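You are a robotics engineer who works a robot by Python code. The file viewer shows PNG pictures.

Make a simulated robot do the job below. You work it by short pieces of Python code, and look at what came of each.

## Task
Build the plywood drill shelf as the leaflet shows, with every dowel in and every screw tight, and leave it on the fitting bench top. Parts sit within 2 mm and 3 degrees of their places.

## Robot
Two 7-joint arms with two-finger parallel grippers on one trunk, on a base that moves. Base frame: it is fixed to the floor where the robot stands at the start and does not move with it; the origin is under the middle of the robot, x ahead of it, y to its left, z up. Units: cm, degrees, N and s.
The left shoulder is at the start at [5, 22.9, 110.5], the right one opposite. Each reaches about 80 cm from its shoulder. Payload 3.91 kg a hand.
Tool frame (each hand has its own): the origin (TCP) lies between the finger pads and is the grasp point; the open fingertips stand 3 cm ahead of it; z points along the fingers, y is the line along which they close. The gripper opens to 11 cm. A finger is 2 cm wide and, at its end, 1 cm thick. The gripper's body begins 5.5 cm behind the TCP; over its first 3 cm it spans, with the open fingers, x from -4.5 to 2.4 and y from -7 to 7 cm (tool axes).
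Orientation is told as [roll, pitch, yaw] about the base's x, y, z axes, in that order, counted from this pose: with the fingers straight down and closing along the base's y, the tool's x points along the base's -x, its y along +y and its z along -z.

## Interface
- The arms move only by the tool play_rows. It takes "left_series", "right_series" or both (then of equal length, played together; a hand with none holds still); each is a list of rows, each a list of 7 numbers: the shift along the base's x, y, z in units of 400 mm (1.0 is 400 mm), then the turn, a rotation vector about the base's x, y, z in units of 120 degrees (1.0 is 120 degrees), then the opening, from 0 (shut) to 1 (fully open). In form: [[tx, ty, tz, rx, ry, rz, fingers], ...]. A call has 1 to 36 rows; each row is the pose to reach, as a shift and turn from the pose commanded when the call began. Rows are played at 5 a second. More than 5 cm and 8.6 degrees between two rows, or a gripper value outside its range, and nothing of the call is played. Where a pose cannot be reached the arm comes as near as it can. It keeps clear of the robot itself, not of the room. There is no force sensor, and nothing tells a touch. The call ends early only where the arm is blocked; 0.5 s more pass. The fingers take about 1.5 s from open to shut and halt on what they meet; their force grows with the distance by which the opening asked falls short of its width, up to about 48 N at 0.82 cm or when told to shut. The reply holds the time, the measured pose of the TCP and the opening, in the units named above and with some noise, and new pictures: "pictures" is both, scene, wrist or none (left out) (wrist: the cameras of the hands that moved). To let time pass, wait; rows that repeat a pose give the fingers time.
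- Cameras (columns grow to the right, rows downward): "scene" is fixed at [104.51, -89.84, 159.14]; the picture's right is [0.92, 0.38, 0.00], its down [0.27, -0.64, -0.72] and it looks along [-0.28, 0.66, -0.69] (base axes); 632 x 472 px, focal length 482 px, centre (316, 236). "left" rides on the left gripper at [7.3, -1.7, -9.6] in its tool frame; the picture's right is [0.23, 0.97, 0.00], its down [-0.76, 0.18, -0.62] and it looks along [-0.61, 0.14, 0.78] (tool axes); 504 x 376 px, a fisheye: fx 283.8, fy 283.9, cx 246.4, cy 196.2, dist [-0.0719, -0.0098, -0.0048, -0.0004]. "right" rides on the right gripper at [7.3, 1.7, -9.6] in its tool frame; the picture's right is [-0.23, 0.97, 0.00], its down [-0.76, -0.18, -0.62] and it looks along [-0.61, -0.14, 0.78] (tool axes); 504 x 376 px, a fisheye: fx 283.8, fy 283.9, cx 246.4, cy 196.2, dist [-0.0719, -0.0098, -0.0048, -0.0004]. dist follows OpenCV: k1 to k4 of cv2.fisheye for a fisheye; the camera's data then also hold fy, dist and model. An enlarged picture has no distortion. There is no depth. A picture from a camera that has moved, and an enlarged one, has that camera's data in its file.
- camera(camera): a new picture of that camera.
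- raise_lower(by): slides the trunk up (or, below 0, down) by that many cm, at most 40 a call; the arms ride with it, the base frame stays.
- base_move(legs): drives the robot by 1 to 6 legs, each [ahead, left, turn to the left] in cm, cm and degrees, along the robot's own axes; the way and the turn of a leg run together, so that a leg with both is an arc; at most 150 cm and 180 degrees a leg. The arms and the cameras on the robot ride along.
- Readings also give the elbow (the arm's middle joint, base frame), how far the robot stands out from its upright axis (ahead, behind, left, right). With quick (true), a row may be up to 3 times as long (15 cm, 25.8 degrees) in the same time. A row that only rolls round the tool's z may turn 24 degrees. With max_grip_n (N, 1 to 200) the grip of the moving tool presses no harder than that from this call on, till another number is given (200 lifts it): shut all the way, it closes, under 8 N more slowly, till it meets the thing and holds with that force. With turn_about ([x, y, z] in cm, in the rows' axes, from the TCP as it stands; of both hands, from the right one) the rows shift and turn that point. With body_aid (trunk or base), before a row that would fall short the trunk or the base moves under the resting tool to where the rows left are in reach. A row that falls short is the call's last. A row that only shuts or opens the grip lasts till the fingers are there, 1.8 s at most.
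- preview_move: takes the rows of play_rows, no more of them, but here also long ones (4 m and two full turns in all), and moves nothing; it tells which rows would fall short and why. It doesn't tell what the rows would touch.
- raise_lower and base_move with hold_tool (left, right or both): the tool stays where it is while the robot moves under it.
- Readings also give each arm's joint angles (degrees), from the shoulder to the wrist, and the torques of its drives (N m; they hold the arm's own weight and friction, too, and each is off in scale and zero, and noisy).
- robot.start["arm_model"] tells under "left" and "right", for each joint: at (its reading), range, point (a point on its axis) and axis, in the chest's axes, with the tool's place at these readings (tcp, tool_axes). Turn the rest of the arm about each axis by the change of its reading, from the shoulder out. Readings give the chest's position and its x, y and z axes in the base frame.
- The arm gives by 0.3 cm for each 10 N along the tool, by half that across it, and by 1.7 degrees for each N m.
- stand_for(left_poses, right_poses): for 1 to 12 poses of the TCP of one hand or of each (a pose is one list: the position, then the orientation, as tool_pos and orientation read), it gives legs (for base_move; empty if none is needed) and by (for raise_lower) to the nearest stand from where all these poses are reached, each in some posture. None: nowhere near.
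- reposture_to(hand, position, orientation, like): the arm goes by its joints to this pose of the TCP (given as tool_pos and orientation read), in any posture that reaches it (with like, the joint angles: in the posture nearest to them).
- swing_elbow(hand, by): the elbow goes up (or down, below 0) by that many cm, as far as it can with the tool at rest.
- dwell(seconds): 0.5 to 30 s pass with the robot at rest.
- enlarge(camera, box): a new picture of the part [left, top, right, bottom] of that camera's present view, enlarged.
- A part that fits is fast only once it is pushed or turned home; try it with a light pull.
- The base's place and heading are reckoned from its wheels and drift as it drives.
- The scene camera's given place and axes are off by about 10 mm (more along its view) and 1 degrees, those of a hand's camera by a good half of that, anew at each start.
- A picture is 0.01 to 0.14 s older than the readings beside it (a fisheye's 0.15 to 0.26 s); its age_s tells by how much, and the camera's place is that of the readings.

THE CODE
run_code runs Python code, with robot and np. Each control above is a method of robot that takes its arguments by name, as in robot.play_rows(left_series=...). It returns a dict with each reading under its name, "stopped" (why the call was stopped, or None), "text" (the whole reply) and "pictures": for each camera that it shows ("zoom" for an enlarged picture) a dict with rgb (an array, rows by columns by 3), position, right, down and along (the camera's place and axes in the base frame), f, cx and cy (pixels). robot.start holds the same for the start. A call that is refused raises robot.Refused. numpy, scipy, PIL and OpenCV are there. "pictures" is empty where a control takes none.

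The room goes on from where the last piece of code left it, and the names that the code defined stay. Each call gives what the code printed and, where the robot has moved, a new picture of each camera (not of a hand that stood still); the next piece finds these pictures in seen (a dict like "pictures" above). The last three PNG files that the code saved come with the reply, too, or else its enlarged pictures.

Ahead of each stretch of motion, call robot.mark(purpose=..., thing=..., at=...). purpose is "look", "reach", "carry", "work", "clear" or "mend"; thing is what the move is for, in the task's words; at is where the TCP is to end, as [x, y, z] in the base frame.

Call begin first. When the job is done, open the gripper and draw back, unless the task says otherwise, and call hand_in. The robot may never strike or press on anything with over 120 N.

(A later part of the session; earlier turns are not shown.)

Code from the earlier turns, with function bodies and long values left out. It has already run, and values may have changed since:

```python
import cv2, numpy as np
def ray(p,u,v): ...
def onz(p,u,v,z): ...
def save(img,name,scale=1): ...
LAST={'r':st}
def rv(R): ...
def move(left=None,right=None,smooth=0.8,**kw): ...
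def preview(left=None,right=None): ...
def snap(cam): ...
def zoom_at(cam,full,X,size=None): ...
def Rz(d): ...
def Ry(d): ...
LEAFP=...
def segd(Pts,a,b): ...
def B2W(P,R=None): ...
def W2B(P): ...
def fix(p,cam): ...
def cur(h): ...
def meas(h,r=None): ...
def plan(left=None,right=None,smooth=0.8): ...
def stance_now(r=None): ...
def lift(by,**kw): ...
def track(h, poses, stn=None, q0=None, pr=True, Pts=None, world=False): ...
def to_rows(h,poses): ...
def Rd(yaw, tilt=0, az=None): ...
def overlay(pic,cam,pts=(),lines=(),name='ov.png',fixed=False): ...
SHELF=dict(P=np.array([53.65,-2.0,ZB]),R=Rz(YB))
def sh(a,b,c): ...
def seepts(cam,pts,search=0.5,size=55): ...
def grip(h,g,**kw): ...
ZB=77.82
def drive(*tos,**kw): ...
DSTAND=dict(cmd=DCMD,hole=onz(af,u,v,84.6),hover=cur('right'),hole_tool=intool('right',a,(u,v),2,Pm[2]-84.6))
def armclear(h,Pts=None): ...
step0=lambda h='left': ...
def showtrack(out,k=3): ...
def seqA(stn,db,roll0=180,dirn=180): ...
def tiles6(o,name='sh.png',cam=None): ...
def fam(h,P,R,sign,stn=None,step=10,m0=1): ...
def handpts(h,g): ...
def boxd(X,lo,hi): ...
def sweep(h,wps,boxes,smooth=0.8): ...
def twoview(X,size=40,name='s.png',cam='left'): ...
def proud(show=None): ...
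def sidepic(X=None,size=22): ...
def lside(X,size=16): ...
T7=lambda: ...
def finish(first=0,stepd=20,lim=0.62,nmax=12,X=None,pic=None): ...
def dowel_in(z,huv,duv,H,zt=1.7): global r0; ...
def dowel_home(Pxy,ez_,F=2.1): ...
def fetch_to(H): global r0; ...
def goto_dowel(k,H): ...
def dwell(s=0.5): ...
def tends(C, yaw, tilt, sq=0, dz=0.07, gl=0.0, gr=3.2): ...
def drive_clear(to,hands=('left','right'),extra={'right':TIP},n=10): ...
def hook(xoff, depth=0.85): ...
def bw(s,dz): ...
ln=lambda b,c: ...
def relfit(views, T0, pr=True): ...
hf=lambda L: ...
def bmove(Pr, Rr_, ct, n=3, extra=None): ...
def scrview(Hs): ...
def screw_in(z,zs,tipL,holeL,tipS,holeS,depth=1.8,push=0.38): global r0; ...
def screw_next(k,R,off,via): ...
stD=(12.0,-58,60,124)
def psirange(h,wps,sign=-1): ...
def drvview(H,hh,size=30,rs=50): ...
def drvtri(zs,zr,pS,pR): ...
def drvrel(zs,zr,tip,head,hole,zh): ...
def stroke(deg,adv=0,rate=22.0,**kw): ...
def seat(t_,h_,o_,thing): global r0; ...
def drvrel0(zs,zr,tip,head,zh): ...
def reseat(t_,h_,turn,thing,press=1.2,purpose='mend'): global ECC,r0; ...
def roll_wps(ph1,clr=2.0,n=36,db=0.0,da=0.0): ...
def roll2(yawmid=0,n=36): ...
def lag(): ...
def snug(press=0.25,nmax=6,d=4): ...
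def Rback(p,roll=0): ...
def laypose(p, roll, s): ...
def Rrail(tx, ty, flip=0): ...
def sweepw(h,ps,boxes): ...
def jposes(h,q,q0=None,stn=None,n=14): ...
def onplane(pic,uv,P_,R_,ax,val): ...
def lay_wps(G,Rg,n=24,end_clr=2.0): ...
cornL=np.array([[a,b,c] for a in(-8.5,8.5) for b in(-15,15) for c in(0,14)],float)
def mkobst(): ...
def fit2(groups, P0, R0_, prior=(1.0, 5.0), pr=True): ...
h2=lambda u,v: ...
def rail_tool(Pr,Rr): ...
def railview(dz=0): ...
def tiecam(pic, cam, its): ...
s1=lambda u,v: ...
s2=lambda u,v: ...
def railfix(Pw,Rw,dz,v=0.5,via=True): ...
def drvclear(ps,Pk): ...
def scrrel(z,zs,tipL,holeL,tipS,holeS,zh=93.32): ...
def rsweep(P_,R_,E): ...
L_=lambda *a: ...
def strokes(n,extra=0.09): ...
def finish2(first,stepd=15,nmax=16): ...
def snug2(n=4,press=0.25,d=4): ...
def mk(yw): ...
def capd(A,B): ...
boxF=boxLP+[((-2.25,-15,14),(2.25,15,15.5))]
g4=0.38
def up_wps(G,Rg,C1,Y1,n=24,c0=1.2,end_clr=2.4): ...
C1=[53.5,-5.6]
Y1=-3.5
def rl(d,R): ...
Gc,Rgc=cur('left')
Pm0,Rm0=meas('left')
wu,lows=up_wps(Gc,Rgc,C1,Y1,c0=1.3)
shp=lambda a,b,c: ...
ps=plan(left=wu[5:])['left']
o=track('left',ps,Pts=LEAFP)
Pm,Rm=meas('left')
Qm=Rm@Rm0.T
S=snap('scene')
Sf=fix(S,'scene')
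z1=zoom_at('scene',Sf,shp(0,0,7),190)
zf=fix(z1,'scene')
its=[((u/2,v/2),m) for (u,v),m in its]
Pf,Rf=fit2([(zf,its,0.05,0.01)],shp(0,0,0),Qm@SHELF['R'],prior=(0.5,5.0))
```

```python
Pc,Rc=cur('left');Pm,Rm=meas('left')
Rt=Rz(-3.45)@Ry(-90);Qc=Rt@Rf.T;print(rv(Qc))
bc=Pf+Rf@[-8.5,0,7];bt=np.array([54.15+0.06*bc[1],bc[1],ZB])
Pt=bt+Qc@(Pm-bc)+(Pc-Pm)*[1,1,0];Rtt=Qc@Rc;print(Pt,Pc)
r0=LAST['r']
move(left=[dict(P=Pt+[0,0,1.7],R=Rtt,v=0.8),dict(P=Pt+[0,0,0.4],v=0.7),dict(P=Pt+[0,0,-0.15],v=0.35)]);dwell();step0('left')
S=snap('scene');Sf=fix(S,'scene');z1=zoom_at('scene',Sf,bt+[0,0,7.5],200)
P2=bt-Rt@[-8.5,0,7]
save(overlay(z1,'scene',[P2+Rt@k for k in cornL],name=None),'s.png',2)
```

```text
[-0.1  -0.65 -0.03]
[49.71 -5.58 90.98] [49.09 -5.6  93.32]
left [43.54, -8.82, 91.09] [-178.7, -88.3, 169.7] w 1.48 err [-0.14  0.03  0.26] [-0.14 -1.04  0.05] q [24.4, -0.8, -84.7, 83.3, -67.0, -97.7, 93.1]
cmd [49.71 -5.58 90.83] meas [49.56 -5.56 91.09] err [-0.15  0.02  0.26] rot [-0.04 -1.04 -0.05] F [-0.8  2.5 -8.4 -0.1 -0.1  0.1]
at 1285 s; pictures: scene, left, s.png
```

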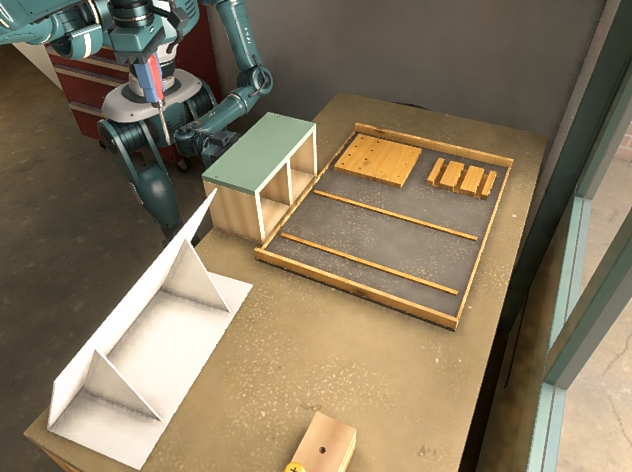

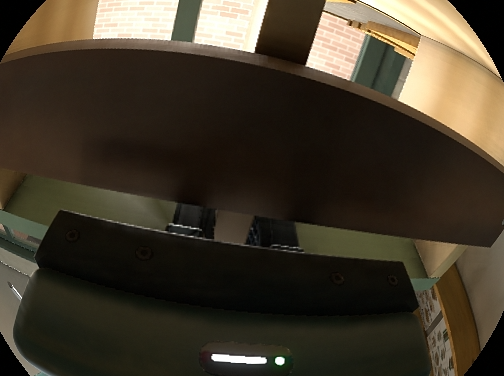

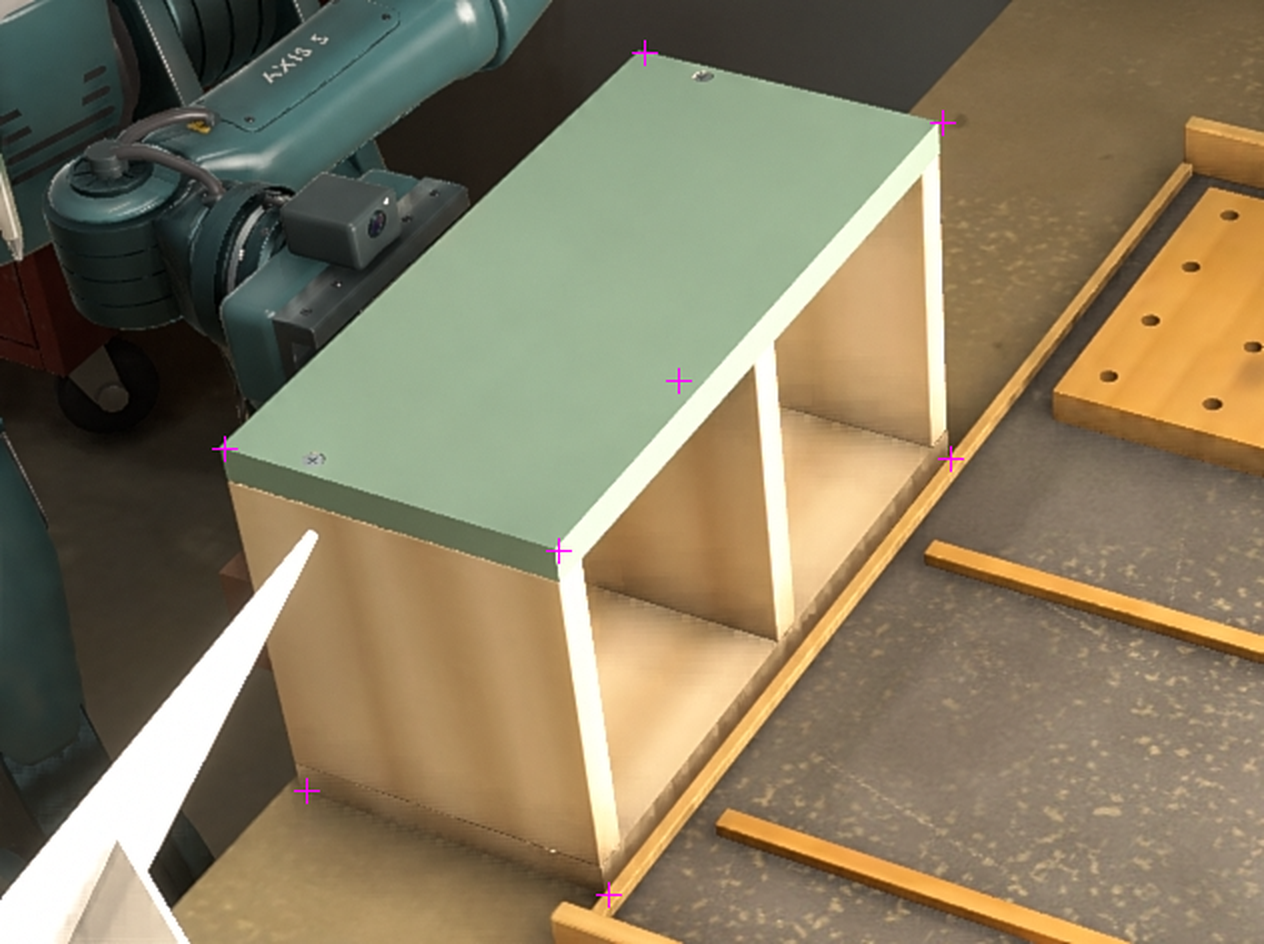

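```python
SHELF_L=dict(SHELF);SHELF=dict(P=P2.copy(),R=Rt.copy());OBST=mkobst()
print(stD,{k:(v if k not in('z2','z','z1') and not isinstance(v,dict) else '...') for k,v in DSTAND.items()})
```

```text
(12.0, -58, 60, 124) {'cmd': (array([ 92.53, -62.76,  92.31]), array([[ 0.09,  1.  , -0.01],
       [ 1.  , -0.09, -0.03],
       [-0.03, -0.01, -1.  ]])), 'hole': array([ 92.27, -62.98,  84.6 ]), 'hover': (array([ 92.6 , -62.51, 101.81]), array([[ 0.09,  1.  , -0.01],
       [ 1.  , -0.09, -0.03],
       [-0.03, -0.01, -1.  ]])), 'hole_tool': array([ 0.14, -0.13, 17.23]), 'cmd2': (array([ 92.59, -63.45,  92.2 ]), array([[ 0.09,  1.  ,  0.  ],
       [ 1.  , -0.09,  0.  ],
       [ 0.  ,  0.  , -1.  ]])), 'meas2': (array([ 92.74, -63.32,  92.11]), array([[ 0.09,  1.  , -0.  ],
       [ 1.  , -0.09, -0.  ],
       [-0.  ,  0.  , -1.  ]])), 'z2': '...'}
at 1285 s; pictures: none, as the robot has not moved
```

```python
Pl,Rl=cur('left');stn=stance_now();hdg=stn[2]
cf=lambda x,y,z:np.array([stn[0],stn[1],0])+Rz(hdg)@np.array([x,y,z],float)
PT=cf(40,18,106);RT=Rd(hdg,45,hdg);print(PT)
Pm,Rm=meas('left')
wl=[dict(P=Pl+[-0.1,0,0.2],g=g4,n=2),dict(P=Pl-7.8*Rl[:,2]+[0,0,0.4],v=2.6),dict(P=[39.5,-1.5,98.5],R=rl(-8,Rd(-8,76,-8)),v=3.5),dict(P=[44,6,104],R=Rd(-14,60,-14)),dict(P=PT,R=RT)]
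sweep('left',wl,boxF)
ps=plan(left=wl)['left'];o=track('left',ps,Pts=OBST);showtrack(o,2);preview(wl,None)
```

```text
[ 55.78  15.42 106.  ]
sweep [-0.4, 0.6, 1.2, 1.2, 1.1, 1.0, 2.1, 3.2, 4.1, 4.6, 5.3, 6.3, 7.1, 7.5, 7.9, 8.5]
left n 16 min margin -4.1 min clear -1.2 max jump 14 end q [19.0, 19.0, -22.0, 145.0, 7.0, -114.0, 31.0] E [38.1 36.3 94.9] psi -156.0
[50.0, -6.0, 91.0] [24.0, -0.0, -84.0, 84.0, -67.0, -97.0, 93.0] [36.0, 25.0, 94.0] -148.0 -1.2 1
[49.0, -6.0, 91.0] [22.0, -1.0, -84.0, 85.0, -68.0, -98.0, 92.0] [35.0, 25.0, 94.0] -150.0 -1.0 2
[44.0, -5.0, 91.0] [19.0, -2.0, -88.0, 87.0, -71.0, -103.0, 90.0] [33.0, 25.0, 93.0] -154.0 -0.4 3
[41.0, -3.0, 94.0] [17.0, 0.0, -89.0, 102.0, -70.0, -106.0, 84.0] [32.0, 27.0, 93.0] -158.0 2.9 10
[41.0, 0.0, 100.0] [17.0, 4.0, -86.0, 123.0, -62.0, -109.0, 71.0] [33.0, 29.0, 92.0] -160.0 4.9 10
[44.0, 5.0, 103.0] [15.0, 8.0, -72.0, 140.0, -48.0, -111.0, 52.0] [33.0, 31.0, 92.0] -162.0 6.2 11
[49.0, 10.0, 105.0] [16.0, 13.0, -51.0, 148.0, -25.0, -113.0, 41.0] [35.0, 34.0, 93.0] -158.0 7.6 13
[54.0, 14.0, 106.0] [18.0, 18.0, -27.0, 146.0, 1.0, -114.0, 33.0] [37.0, 36.0, 94.0] -156.0 9.2 13
[56.0, 15.0, 106.0] [19.0, 19.0, -22.0, 145.0, 7.0, -114.0, 31.0] [38.0, 36.0, 95.0] -156.0 10.1 5
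left hand would fall short: row 7, 8, 9, 10, 11, 12, 13, 14, 15, 16 (row 7: the arm would meet the robot's body; short by 1.0 cm and 2.0 degrees; the last pose is in reach with the trunk moved by 5.0 cm; with body_aid the robot looks for a place from which the rows are in reach)
at 1285 s; pictures: scene
```

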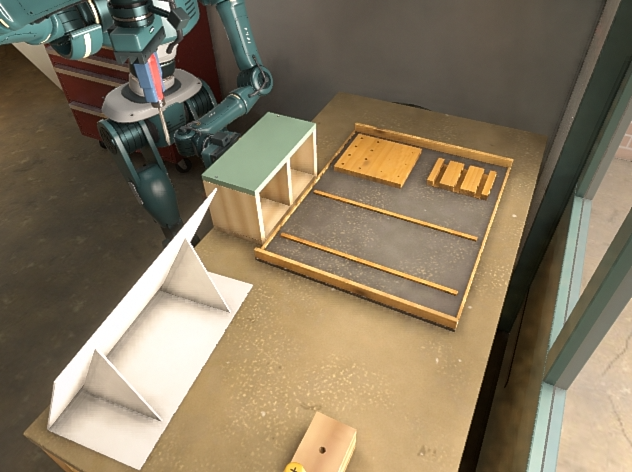

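```python
PT=cf(45,10,107);RT=Rd(hdg,45,hdg);print(PT)
wl=[dict(P=Pl+[-0.1,0,0.2],g=g4,n=2),dict(P=Pl-7.3*Rl[:,2]+[0,0,0.6],R=Rd(-3.5,86,-3.5),v=2.4),dict(P=[42.6,-5.5,97.5],R=Rd(-6,72,-6),v=2.6),dict(P=[46,-2,103.5],R=Rd(-12,60,-12)),dict(P=PT,R=RT)]
sweep('left',wl,boxF)
ps=plan(left=wl)['left'];o=track('left',ps,Pts=OBST);showtrack(o,2);preview(wl,None)
```

```text
[ 57.96   6.24 107.  ]
sweep [-0.4, 0.6, 1.3, 1.2, 1.2, 0.8, 0.9, 1.1, 1.3, 3.2, 5.4, 6.9, 7.7, 8.5, 9.1]
left n 15 min margin 2.4 min clear -1.2 max jump 10 end q [25.0, -2.0, -28.0, 130.0, -12.0, -113.0, 22.0] E [37.6 24.6 95. ] psi -170.0
[50.0, -6.0, 91.0] [24.0, -0.0, -84.0, 84.0, -67.0, -97.0, 93.0] [36.0, 25.0, 94.0] -148.0 -1.2 1
[49.0, -6.0, 91.0] [22.0, -1.0, -84.0, 85.0, -68.0, -98.0, 91.0] [35.0, 25.0, 94.0] -150.0 -1.0 1
[44.0, -5.0, 91.0] [20.0, -2.0, -87.0, 89.0, -68.0, -103.0, 89.0] [33.0, 25.0, 93.0] -154.0 -0.8 3
[43.0, -5.0, 94.0] [18.0, -3.0, -85.0, 98.0, -64.0, -105.0, 80.0] [32.0, 25.0, 93.0] -158.0 1.1 6
[44.0, -4.0, 99.0] [21.0, -3.0, -79.0, 113.0, -53.0, -109.0, 66.0] [34.0, 24.0, 93.0] -158.0 2.5 8
[48.0, -1.0, 104.0] [21.0, -2.0, -63.0, 127.0, -39.0, -110.0, 47.0] [34.0, 25.0, 94.0] -162.0 6.9 9
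[54.0, 3.0, 106.0] [22.0, -1.0, -43.0, 131.0, -23.0, -110.0, 33.0] [36.0, 25.0, 94.0] -166.0 8.2 10
[58.0, 6.0, 107.0] [25.0, -2.0, -28.0, 130.0, -12.0, -113.0, 22.0] [38.0, 25.0, 95.0] -170.0 9.5 5
[58.0, 6.0, 107.0] [25.0, -2.0, -28.0, 130.0, -12.0, -113.0, 22.0] [38.0, 25.0, 95.0] -170.0 9.5 5
every row is in reach
at 1285 s; pictures: scene
```

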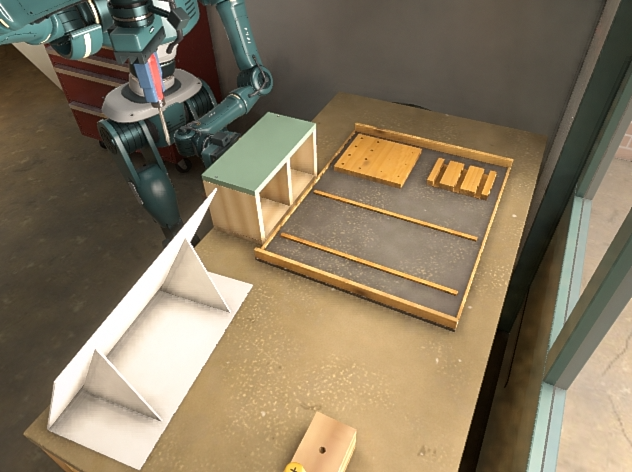

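```python
PT=cf(42,6,105);RT=Rd(hdg,52,hdg)
for back,xx in ((7.8,42.0),(7.6,42.3),(7.3,42.6)):
    wl=[dict(P=Pl+[-0.1,0,0.2],g=g4,n=2),dict(P=Pl-back*Rl[:,2]+[0,0,0.6],R=Rd(-3.5,86,-3.5),v=2.0),dict(P=[xx,-5.8,98],R=Rd(-6,71,-6),v=2.4),dict(P=[45.5,-3,103],R=Rd(-12,60,-12),v=3.2),dict(P=PT,R=RT)]
    ps=plan(left=wl)['left'];t=robot.preview_move(left_series=to_rows('left',ps))['text']
    if 'every row is in reach' in t: break
print(back,xx,t);m=sweep('left',wl,boxF);track('left',ps,Pts=OBST)
robot.mark(purpose='clear',thing='shelf',at=[float(x) for x in W2B(PT)])
move(left=wl);dwell()
S=snap('scene');Sf=fix(S,'scene');z1=zoom_at('scene',Sf,bt+[0,0,7.5],200)
save(overlay(z1,'scene',[P2+Rt@k for k in cornL],name=None),'s.png',2)
drive_clear(stD)
```

```text
7.8 42.0 every row is in reach
sweep [-0.3, 0.7, 1.3, 1.2, 1.2, 1.1, 1.2, 1.6, 1.7, 2.0, 3.1, 4.8, 6.1, 6.8, 7.3]
left n 15 min margin 6.3 min clear -1.2 max jump 9 end q [22.0, 4.0, -44.0, 132.0, -19.0, -107.0, 35.0] E [36.7 27.7 94. ] psi -162.0
left [48.66, -0.29, 105.08] [-0.2, -51.7, -24.3] w 4.18 err [0.01 0.   0.08] [ 0.01  0.32 -0.26] q [18.4, -1.7, -40.8, 132.1, -22.8, -104.9, 28.7]
left [9.3, 9.5, 9.5, 9.3, 9.4, 9.8, 9.4, 9.8, 11.7, 14.9, 19.0] end [ 27.8 -18.6 106.8]
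right [14.3, 9.6, 6.0, 4.5, 4.8, 5.6, 6.1, 5.9, 5.2, 4.5, 4.9] end [ 56.9 -32.2 123.1]
at 1289 s; pictures: scene, left, s.png
```

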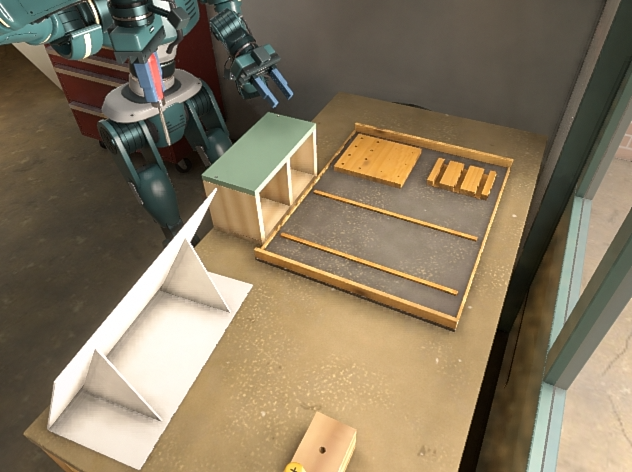

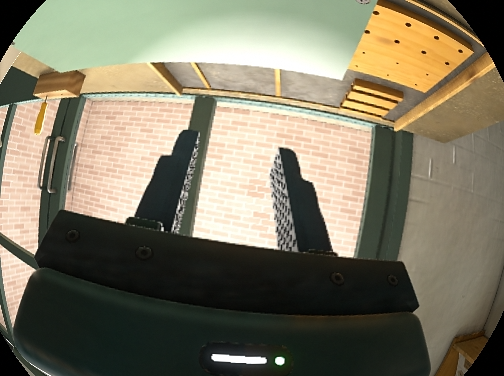

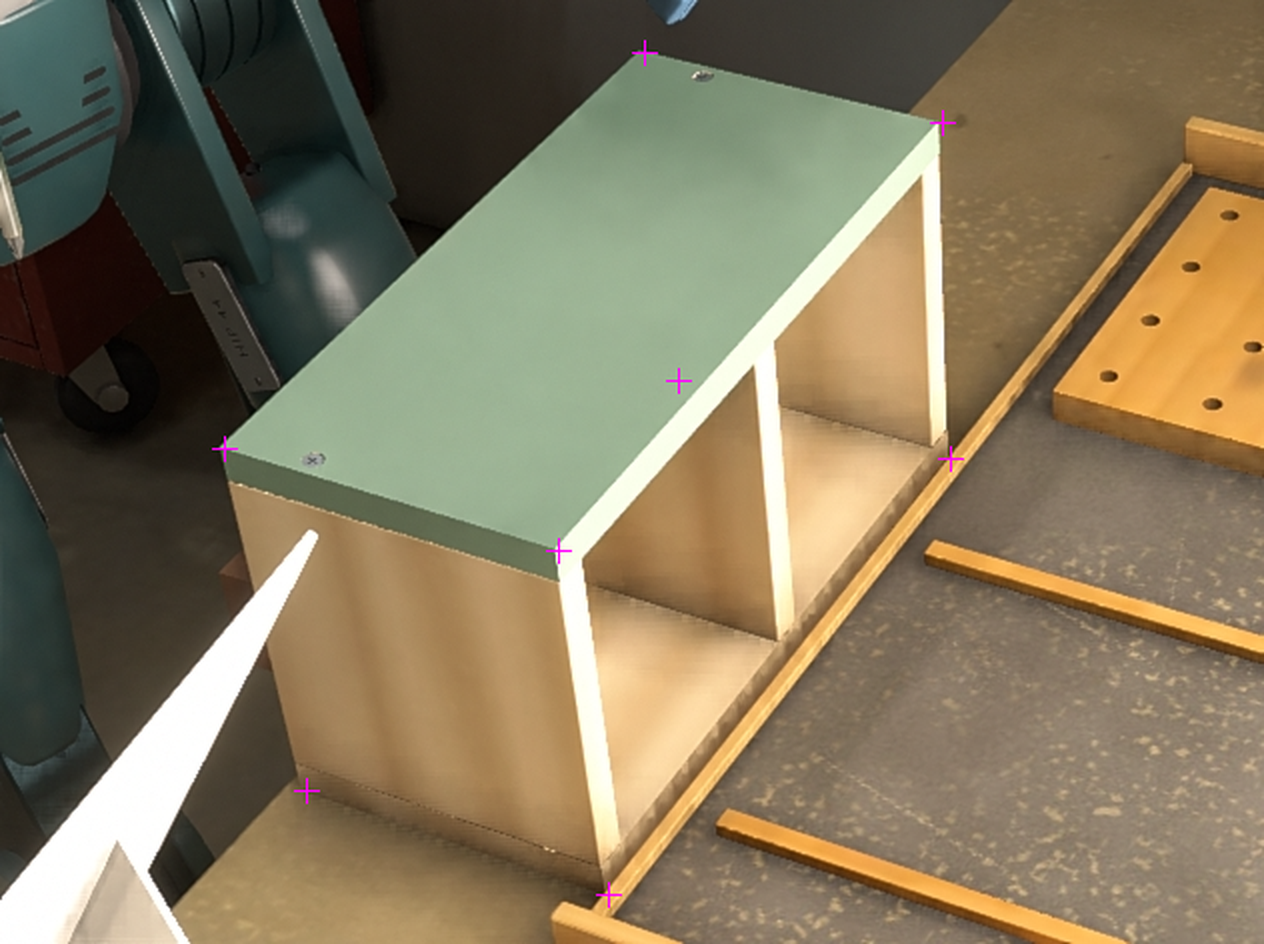

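```python
ims=[]
for k in [(7,-14.25,0),(7,0,0),(7,14.25,0),(-7,-14.25,0),(-7,0,0),(-7,14.25,0),(7.5,-14.25,12),(8,14.25,12),(-7,-14.25,12.5)]:
    ims.append(zoom_at('scene',Sf,sh(*k),34)['rgb'])
save(np.concatenate([np.concatenate(ims[i:i+3],1) for i in (0,3,6)],0),'s.png',1)
```

```text
at 1289 s; pictures: s.png
```

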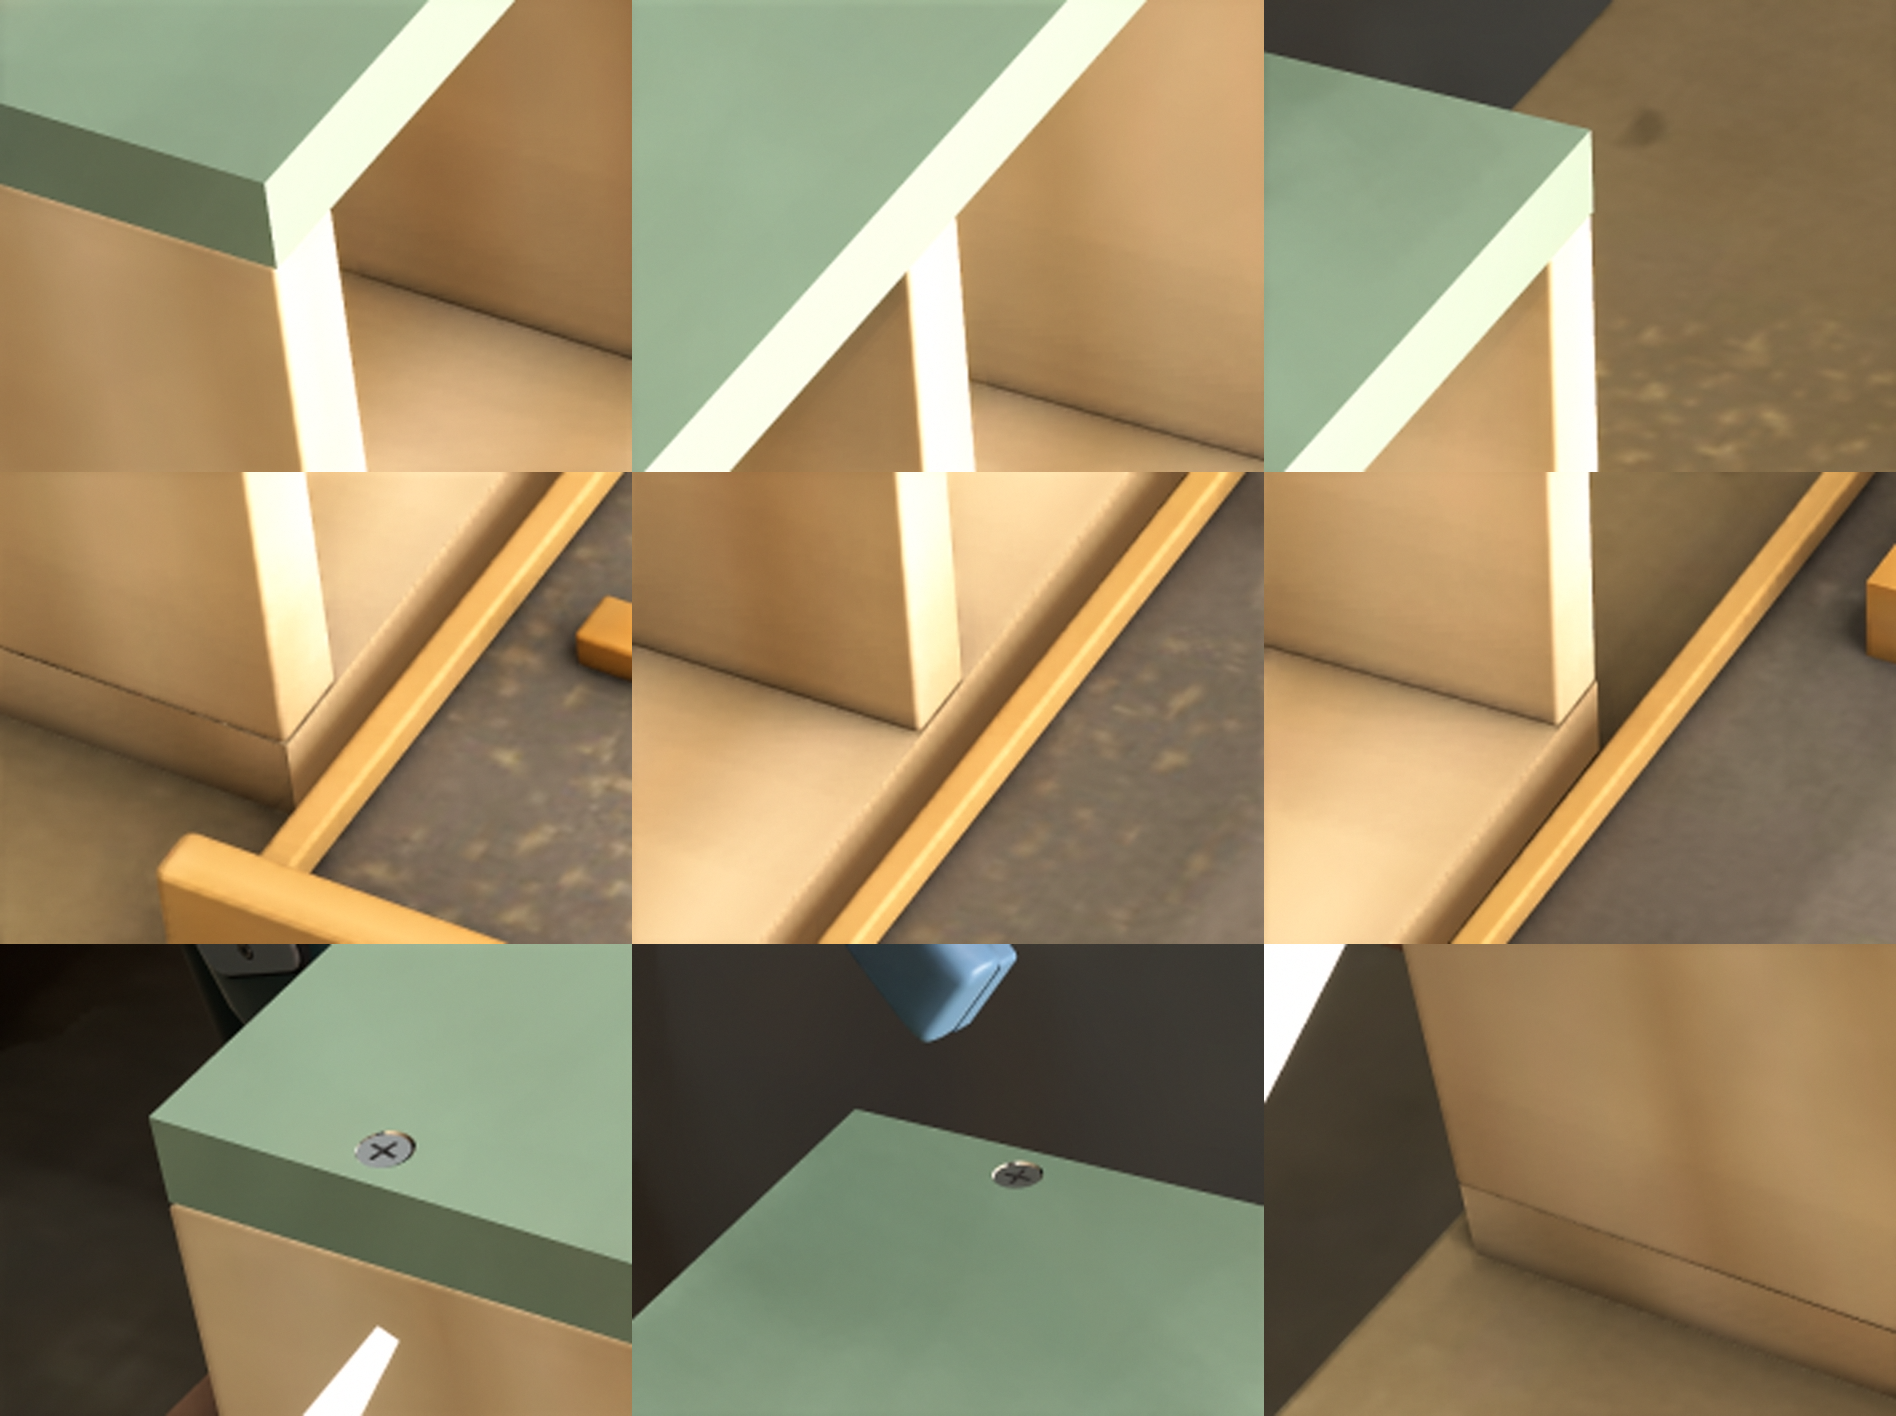

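```python
robot.mark(purpose='carry',thing='screwdriver back to its stand',at=[float(x) for x in W2B(DSTAND['cmd2'][0])])
lift(124-stance_now()[3])
drive(stD[:3]);dwell()
print(meas('right')[0],meas('left')[0],LAST['r'].get('stopped'))
S=snap('scene');Sf=fix(S,'scene');Pm,Rm=meas('right')
z1=zoom_at('scene',Sf,Pm+Rm@[0,0,7],130)
save(overlay(z1,'scene',[Pm+Rm@np.array([0.1,0.2,13.75]),Pm],name=None),'s.png',1.5)
F=snap('right');z2=zoom_at('right',fix(F,'right'),sh(8.5,-8,12),200);save(overlay(z2,'right',[sh(*k) for k in cornL],name=None),'g.png',2)
```

```text
None base [7.85, 11.71, -24.2] chest [7.88, 11.45, 123.7] t 1289.4 out [54.3, 29.5, 29.5, 52.2]
left [48.76, -0.36, 106.97] [-0.1, -51.9, -24.1] w 4.18 err [0. 0. 0.] [0. 0. 0.] q [18.4, -2.1, -40.6, 132.0, -23.2, -105.0, 28.4]
right [38.11, -30.93, 123.01] [0.1, 0.0, -168.2] w 2.66 err [0. 0. 0.] [0. 0. 0.] q [116.7, 51.4, -92.5, 95.5, -71.2, 106.5, 10.8]
legs [[-26.6, -70.3, 78.7]]
None base [2.21, -56.68, 56.9] chest [2.12, -56.64, 123.71] t 1296.0 out [54.3, 29.5, 29.5, 52.2]
left [20.33, -18.15, 106.95] [-0.1, -51.9, 56.8] w 4.18 err [0. 0. 0.] [0. 0. 0.] q [18.4, -2.1, -40.6, 132.1, -23.2, -105.1, 28.3]
right [48.75, -33.63, 123.21] [0.0, 0.0, -87.4] w 2.66 err [0. 0. 0.] [0. 0. 0.] q [116.7, 51.4, -92.5, 95.6, -71.2, 106.5, 10.9]
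now [ 12.9 -57.1  60.4 123.7]
[ 58.1  -31.4  123.22] [ 28.8  -17.65 106.96] None
at 1297 s; pictures: scene, right, left, s.png, g.png
```

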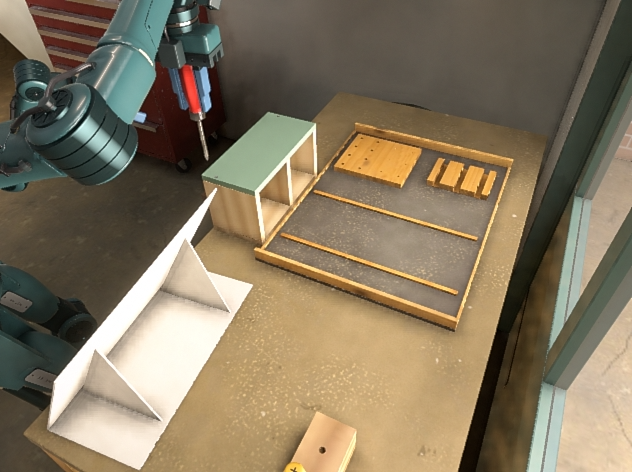

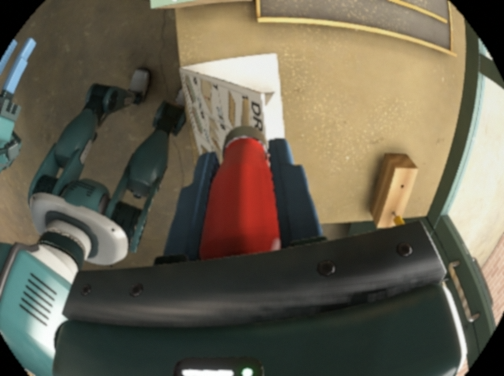

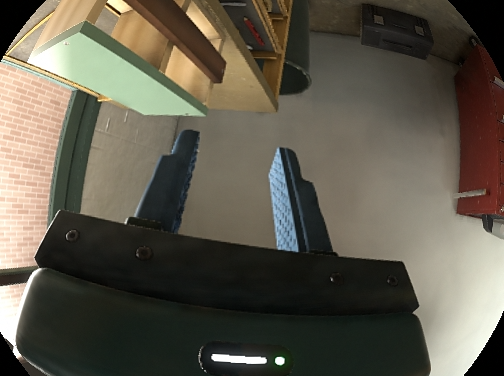

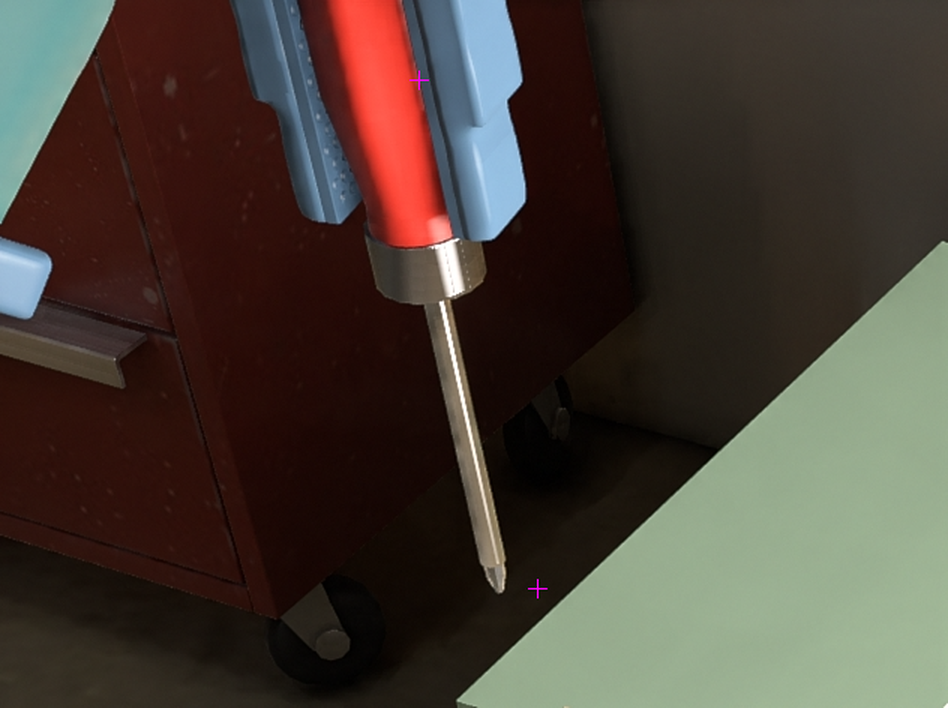

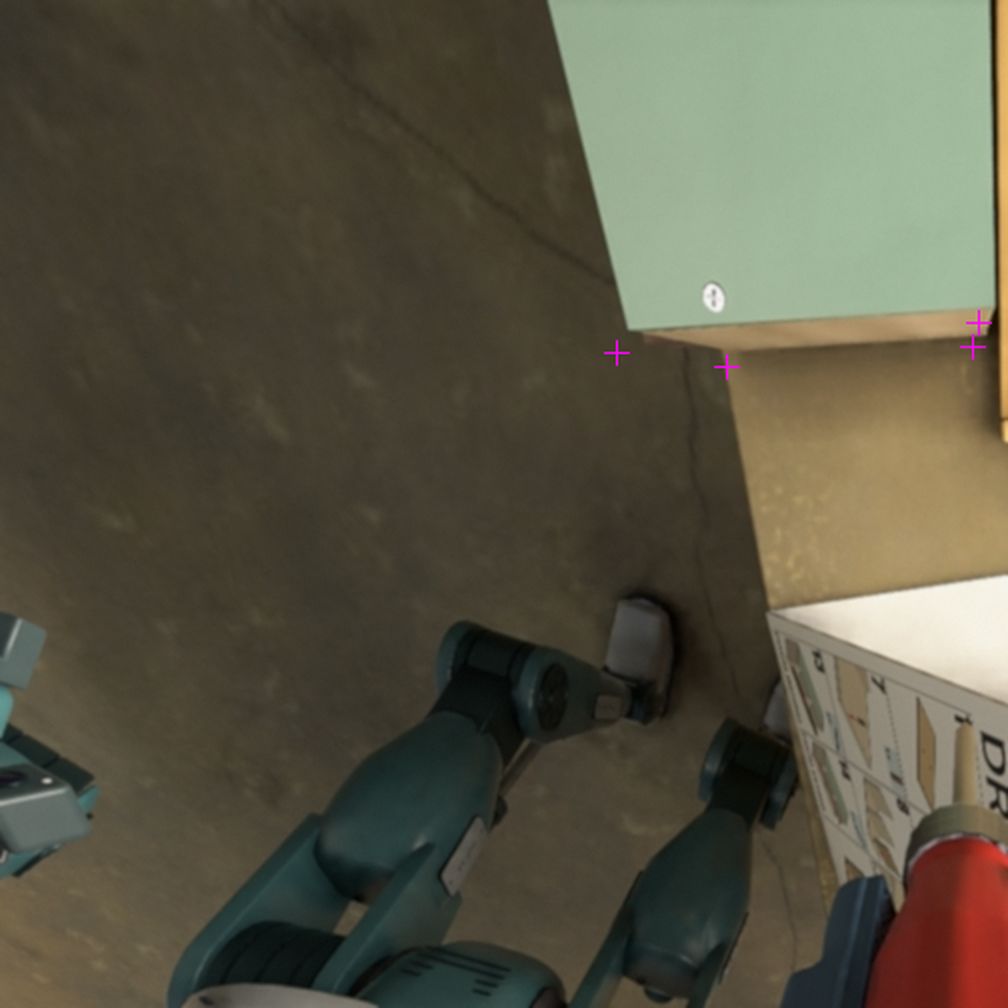

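```python
zf=fix(z2,'right')
o=[]
for (u,v),k in (((628,331),(8.5,-15,14)),((994,308),(8.5,-15,0))):
    W=sh(*k);X=onz(zf,u/2,v/2,W[2]);o.append(dict(n=100,X=X,W=W));print(X-W)
Ff=fix(F,'right');z3=zoom_at('right',Ff,DSTAND['hole'],50);save(overlay(z3,'right',[DSTAND['hole']],name=None),'g.png',2)
oo=seepts('right',[('stand',DSTAND['hole'],1.0)],search=2.0,size=50)
z4=zoom_at('scene',Sf,DSTAND['hole'],70);save(overlay(z4,'scene',[DSTAND['hole']],name=None),'s.png',1.5)
```

```text
[0.7  0.54 0.  ]
[0.68 0.3  0.  ]
right stand 64 [ 92.51 -63.37  84.6 ] d [ 0.24 -0.39  0.  ]
at 1297 s; pictures: g.png, s.png
```

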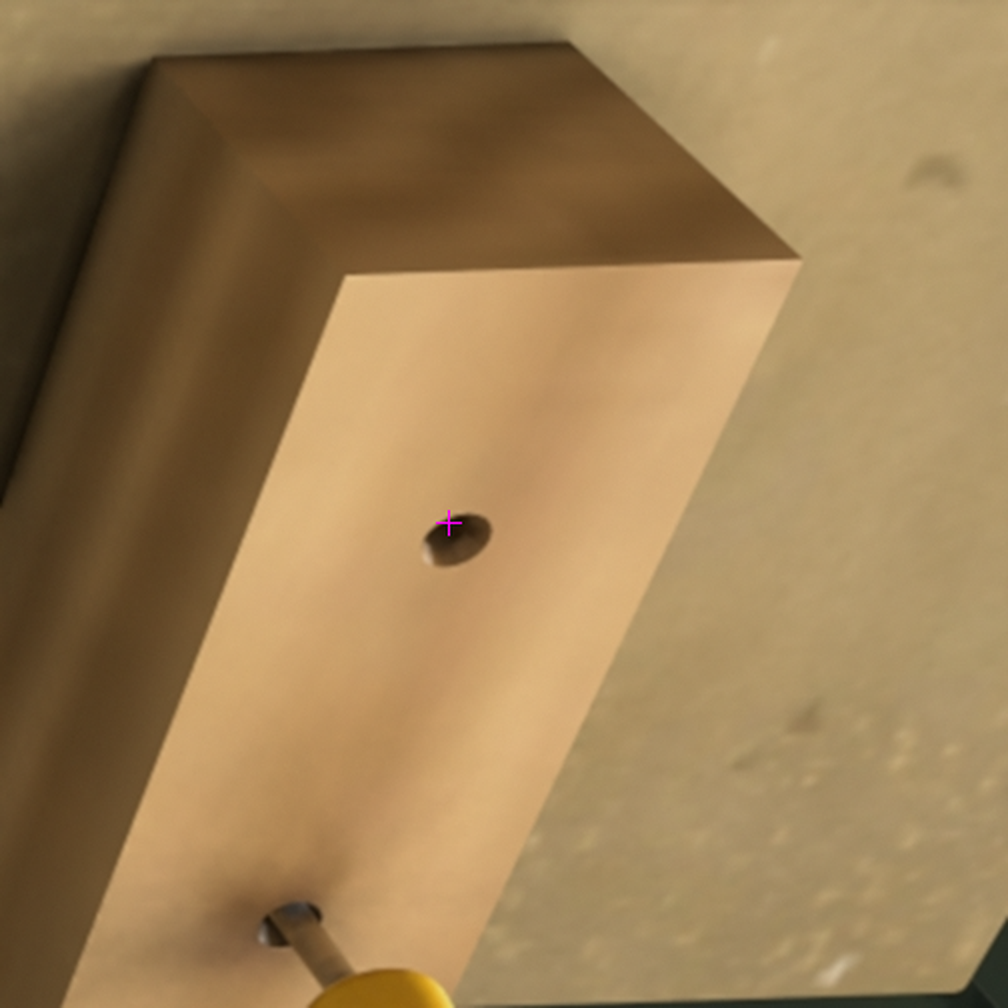

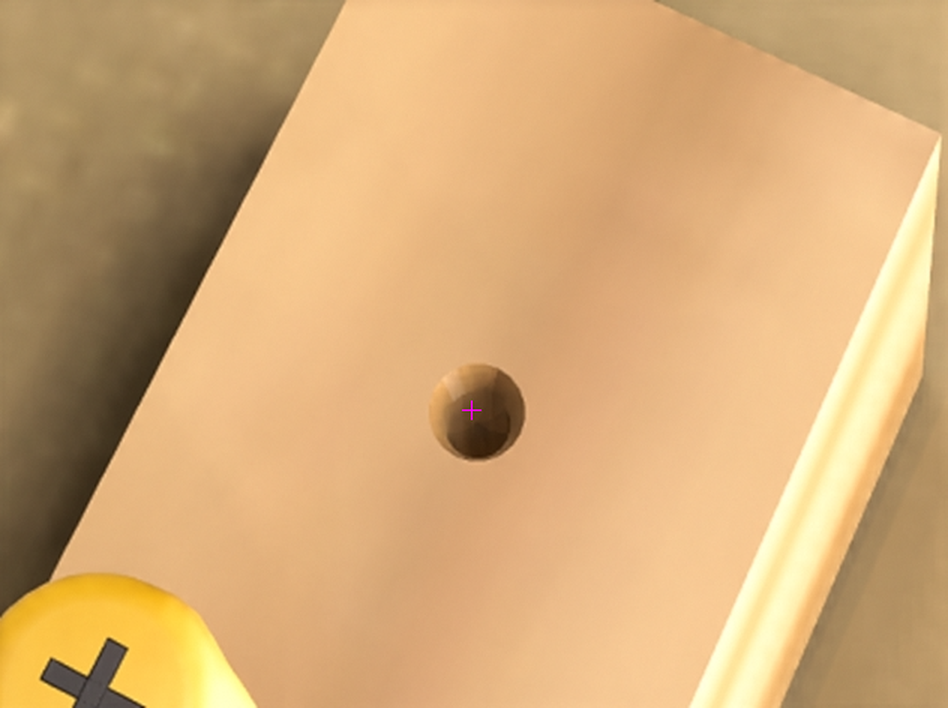

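```python
HS=oo[0]['X'].copy();TIPn=np.array([0.1,0.2,13.75]);RS=Rd(-95)
PH=HS+[0,0,1.6]-RS@TIPn;print(PH,cur('right'))
wr=[dict(P=[70,-42,121.5],R=Rd(-86),v=4.5),dict(P=[85,-56,113],R=Rd(-91),v=4.5),dict(P=PH+[0,0,4.5],R=RS,v=3.5),dict(P=PH,v=2.0)]
ps=plan(right=wr)['right'];o=track('right',ps,Pts=OBST);showtrack(o,2)
print([round(float(segd(OBST,B2W(p[0]),B2W(p[0]+p[1]@TIPn))),1) for p in ps])
preview(None,wr+[dict(P=PH-[0,0,8.2])])
```

```text
[ 92.3  -63.45  99.95] (array([ 58.11, -31.36, 123.21]), array([[-0.11,  0.99,  0.  ],
       [ 0.99,  0.11,  0.  ],
       [ 0.  ,  0.  , -1.  ]]))
right n 16 min margin 4.4 min clear 13.1 max jump 12 end q [94.0, 83.0, -107.0, 49.0, -81.0, 81.0, -60.0] E [ 64.7 -74.3 123.5] psi 78.0
[60.0, -33.0, 123.0] [117.0, 55.0, -92.0, 96.0, -72.0, 107.0, 9.0] [65.0, -61.0, 132.0] 92.0 15.0 3
[66.0, -39.0, 122.0] [119.0, 66.0, -96.0, 96.0, -75.0, 109.0, -2.0] [65.0, -67.0, 131.0] 96.0 15.4 6
[72.0, -44.0, 120.0] [120.0, 76.0, -98.0, 93.0, -81.0, 111.0, -14.0] [65.0, -71.0, 128.0] 100.0 16.8 6
[78.0, -50.0, 117.0] [126.0, 83.0, -108.0, 87.0, -86.0, 107.0, -27.0] [64.0, -75.0, 127.0] 100.0 15.7 6
[84.0, -55.0, 113.0] [120.0, 86.0, -106.0, 76.0, -92.0, 104.0, -39.0] [64.0, -76.0, 125.0] 100.0 14.6 7
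[88.0, -59.0, 109.0] [108.0, 87.0, -100.0, 66.0, -92.0, 97.0, -48.0] [64.0, -76.0, 124.0] 96.0 14.0 12
[92.0, -63.0, 105.0] [102.0, 85.0, -103.0, 53.0, -88.0, 89.0, -57.0] [64.0, -75.0, 124.0] 88.0 13.7 6
[92.0, -63.0, 101.0] [95.0, 83.0, -106.0, 49.0, -83.0, 82.0, -59.0] [65.0, -74.0, 124.0] 80.0 13.3 3
[92.0, -63.0, 100.0] [94.0, 83.0, -107.0, 49.0, -81.0, 81.0, -60.0] [65.0, -74.0, 124.0] 78.0 13.1 2
[4.8, 5.7, 7.9, 10.5, 13.2, 15.9, 18.8, 21.6, 24.4, 26.5, 28.3, 30.1, 31.5, 32.2, 32.4, 32.5]
every row is in reach
at 1297 s; pictures: scene
```

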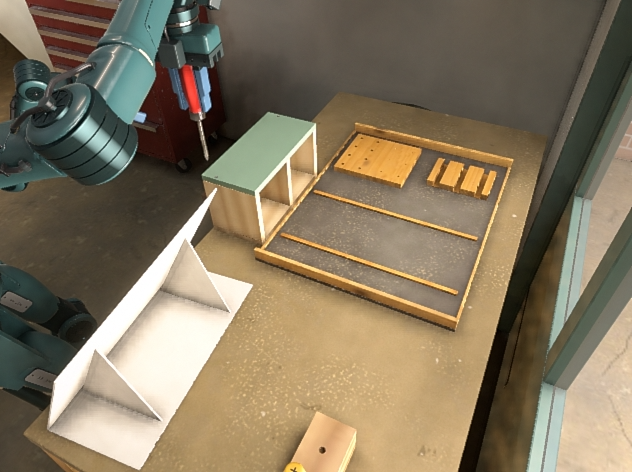

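```python
move(right=wr);dwell();armclear('right')
Pm,Rm=meas('right');t=Pm+Rm@TIPn
F=snap('right');Ff=fix(F,'right');zr=zoom_at('right',Ff,HS+[0,0,0.8],44)
S=snap('scene');Sf=fix(S,'scene');zs=zoom_at('scene',Sf,HS+[0,0,0.8],50)
a=overlay(zs,'scene',[HS,t],name=None);b=overlay(zr,'right',[HS,t],name=None)
im=np.zeros((504,632+504,3),np.uint8);im[:472,:632]=a;im[:,632:]=b;save(im,'s.png',1.5);print(t,HS)
```

```text
right [80.99, -67.68, 99.81] [0.1, -0.3, -98.3] w 2.66 err [ 0.04  0.04 -0.14] [-0.31 -0.06  0.16] q [96.5, 83.0, -110.4, 49.2, -80.5, 80.1, -59.6]
elbow [ 64.6 -74.4 123.6] clear 13.2
[ 92.56 -63.36  86.1 ] [ 92.51 -63.37  84.6 ]
at 1301 s; pictures: scene, right, s.png
```

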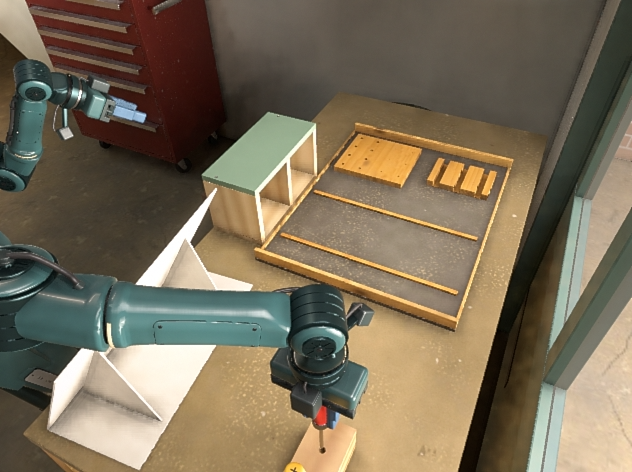

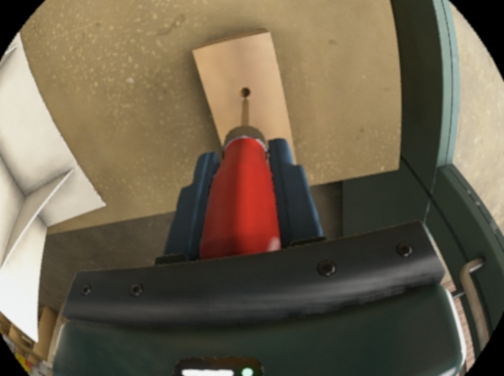

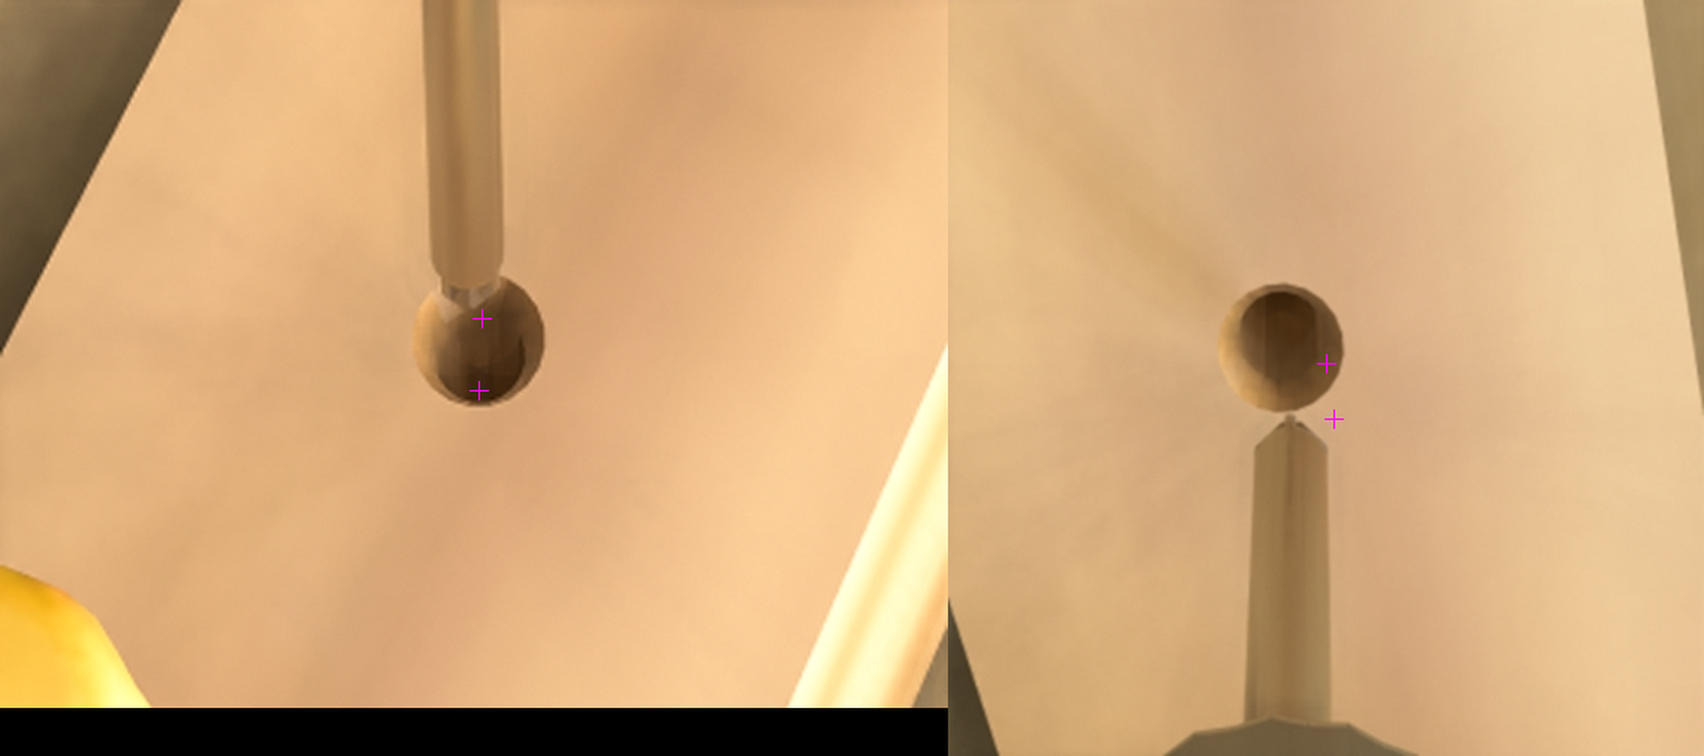

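```python
t_,h_,b_=drvrel(zs,zr,[(471,308),(1290,414)],[(479,341),(1280,347)],[(479,341),(1280,347)],84.6);print(t_,b_,t_-b_)
# blade direction from the two views
sf=fix(zs,'scene');rf=fix(zr,'right')
def pln(p,a,b): o,d1=ray(p,*a);_,d2=ray(p,*b);n=np.cross(d1,d2);return n/np.linalg.norm(n)
n1=pln(sf,(460.5/1.5,0),(468/1.5,255/1.5));n2=pln(rf,((1291-948)/1.5,450/1.5),((1288-948)/1.5,715/1.5))
print('tilt in each view',np.degrees(np.arcsin(n1[2])),n1.round(2),np.degrees(np.arcsin(n2[2])),n2.round(2))
save(DSTAND['z2']['rgb'],'g.png',1.5)
```

```text
arm-world [-0.19 -0.12  0.  ] err [0. 0. 0. 0.] tip in tool [ 0.11 -0.16 14.07] head-hole [ 0. -0.  0.] head-tip [-0.03  0.2  -1.18]
[ 92.2  -63.32  85.78] [ 92.17 -63.11  84.6 ] [ 0.03 -0.2   1.18]
tilt in each view 0.2167297120546063 [-0.91 -0.4   0.  ] -0.38907895989751395 [-0.95  0.32 -0.01]
at 1301 s; pictures: g.png
```

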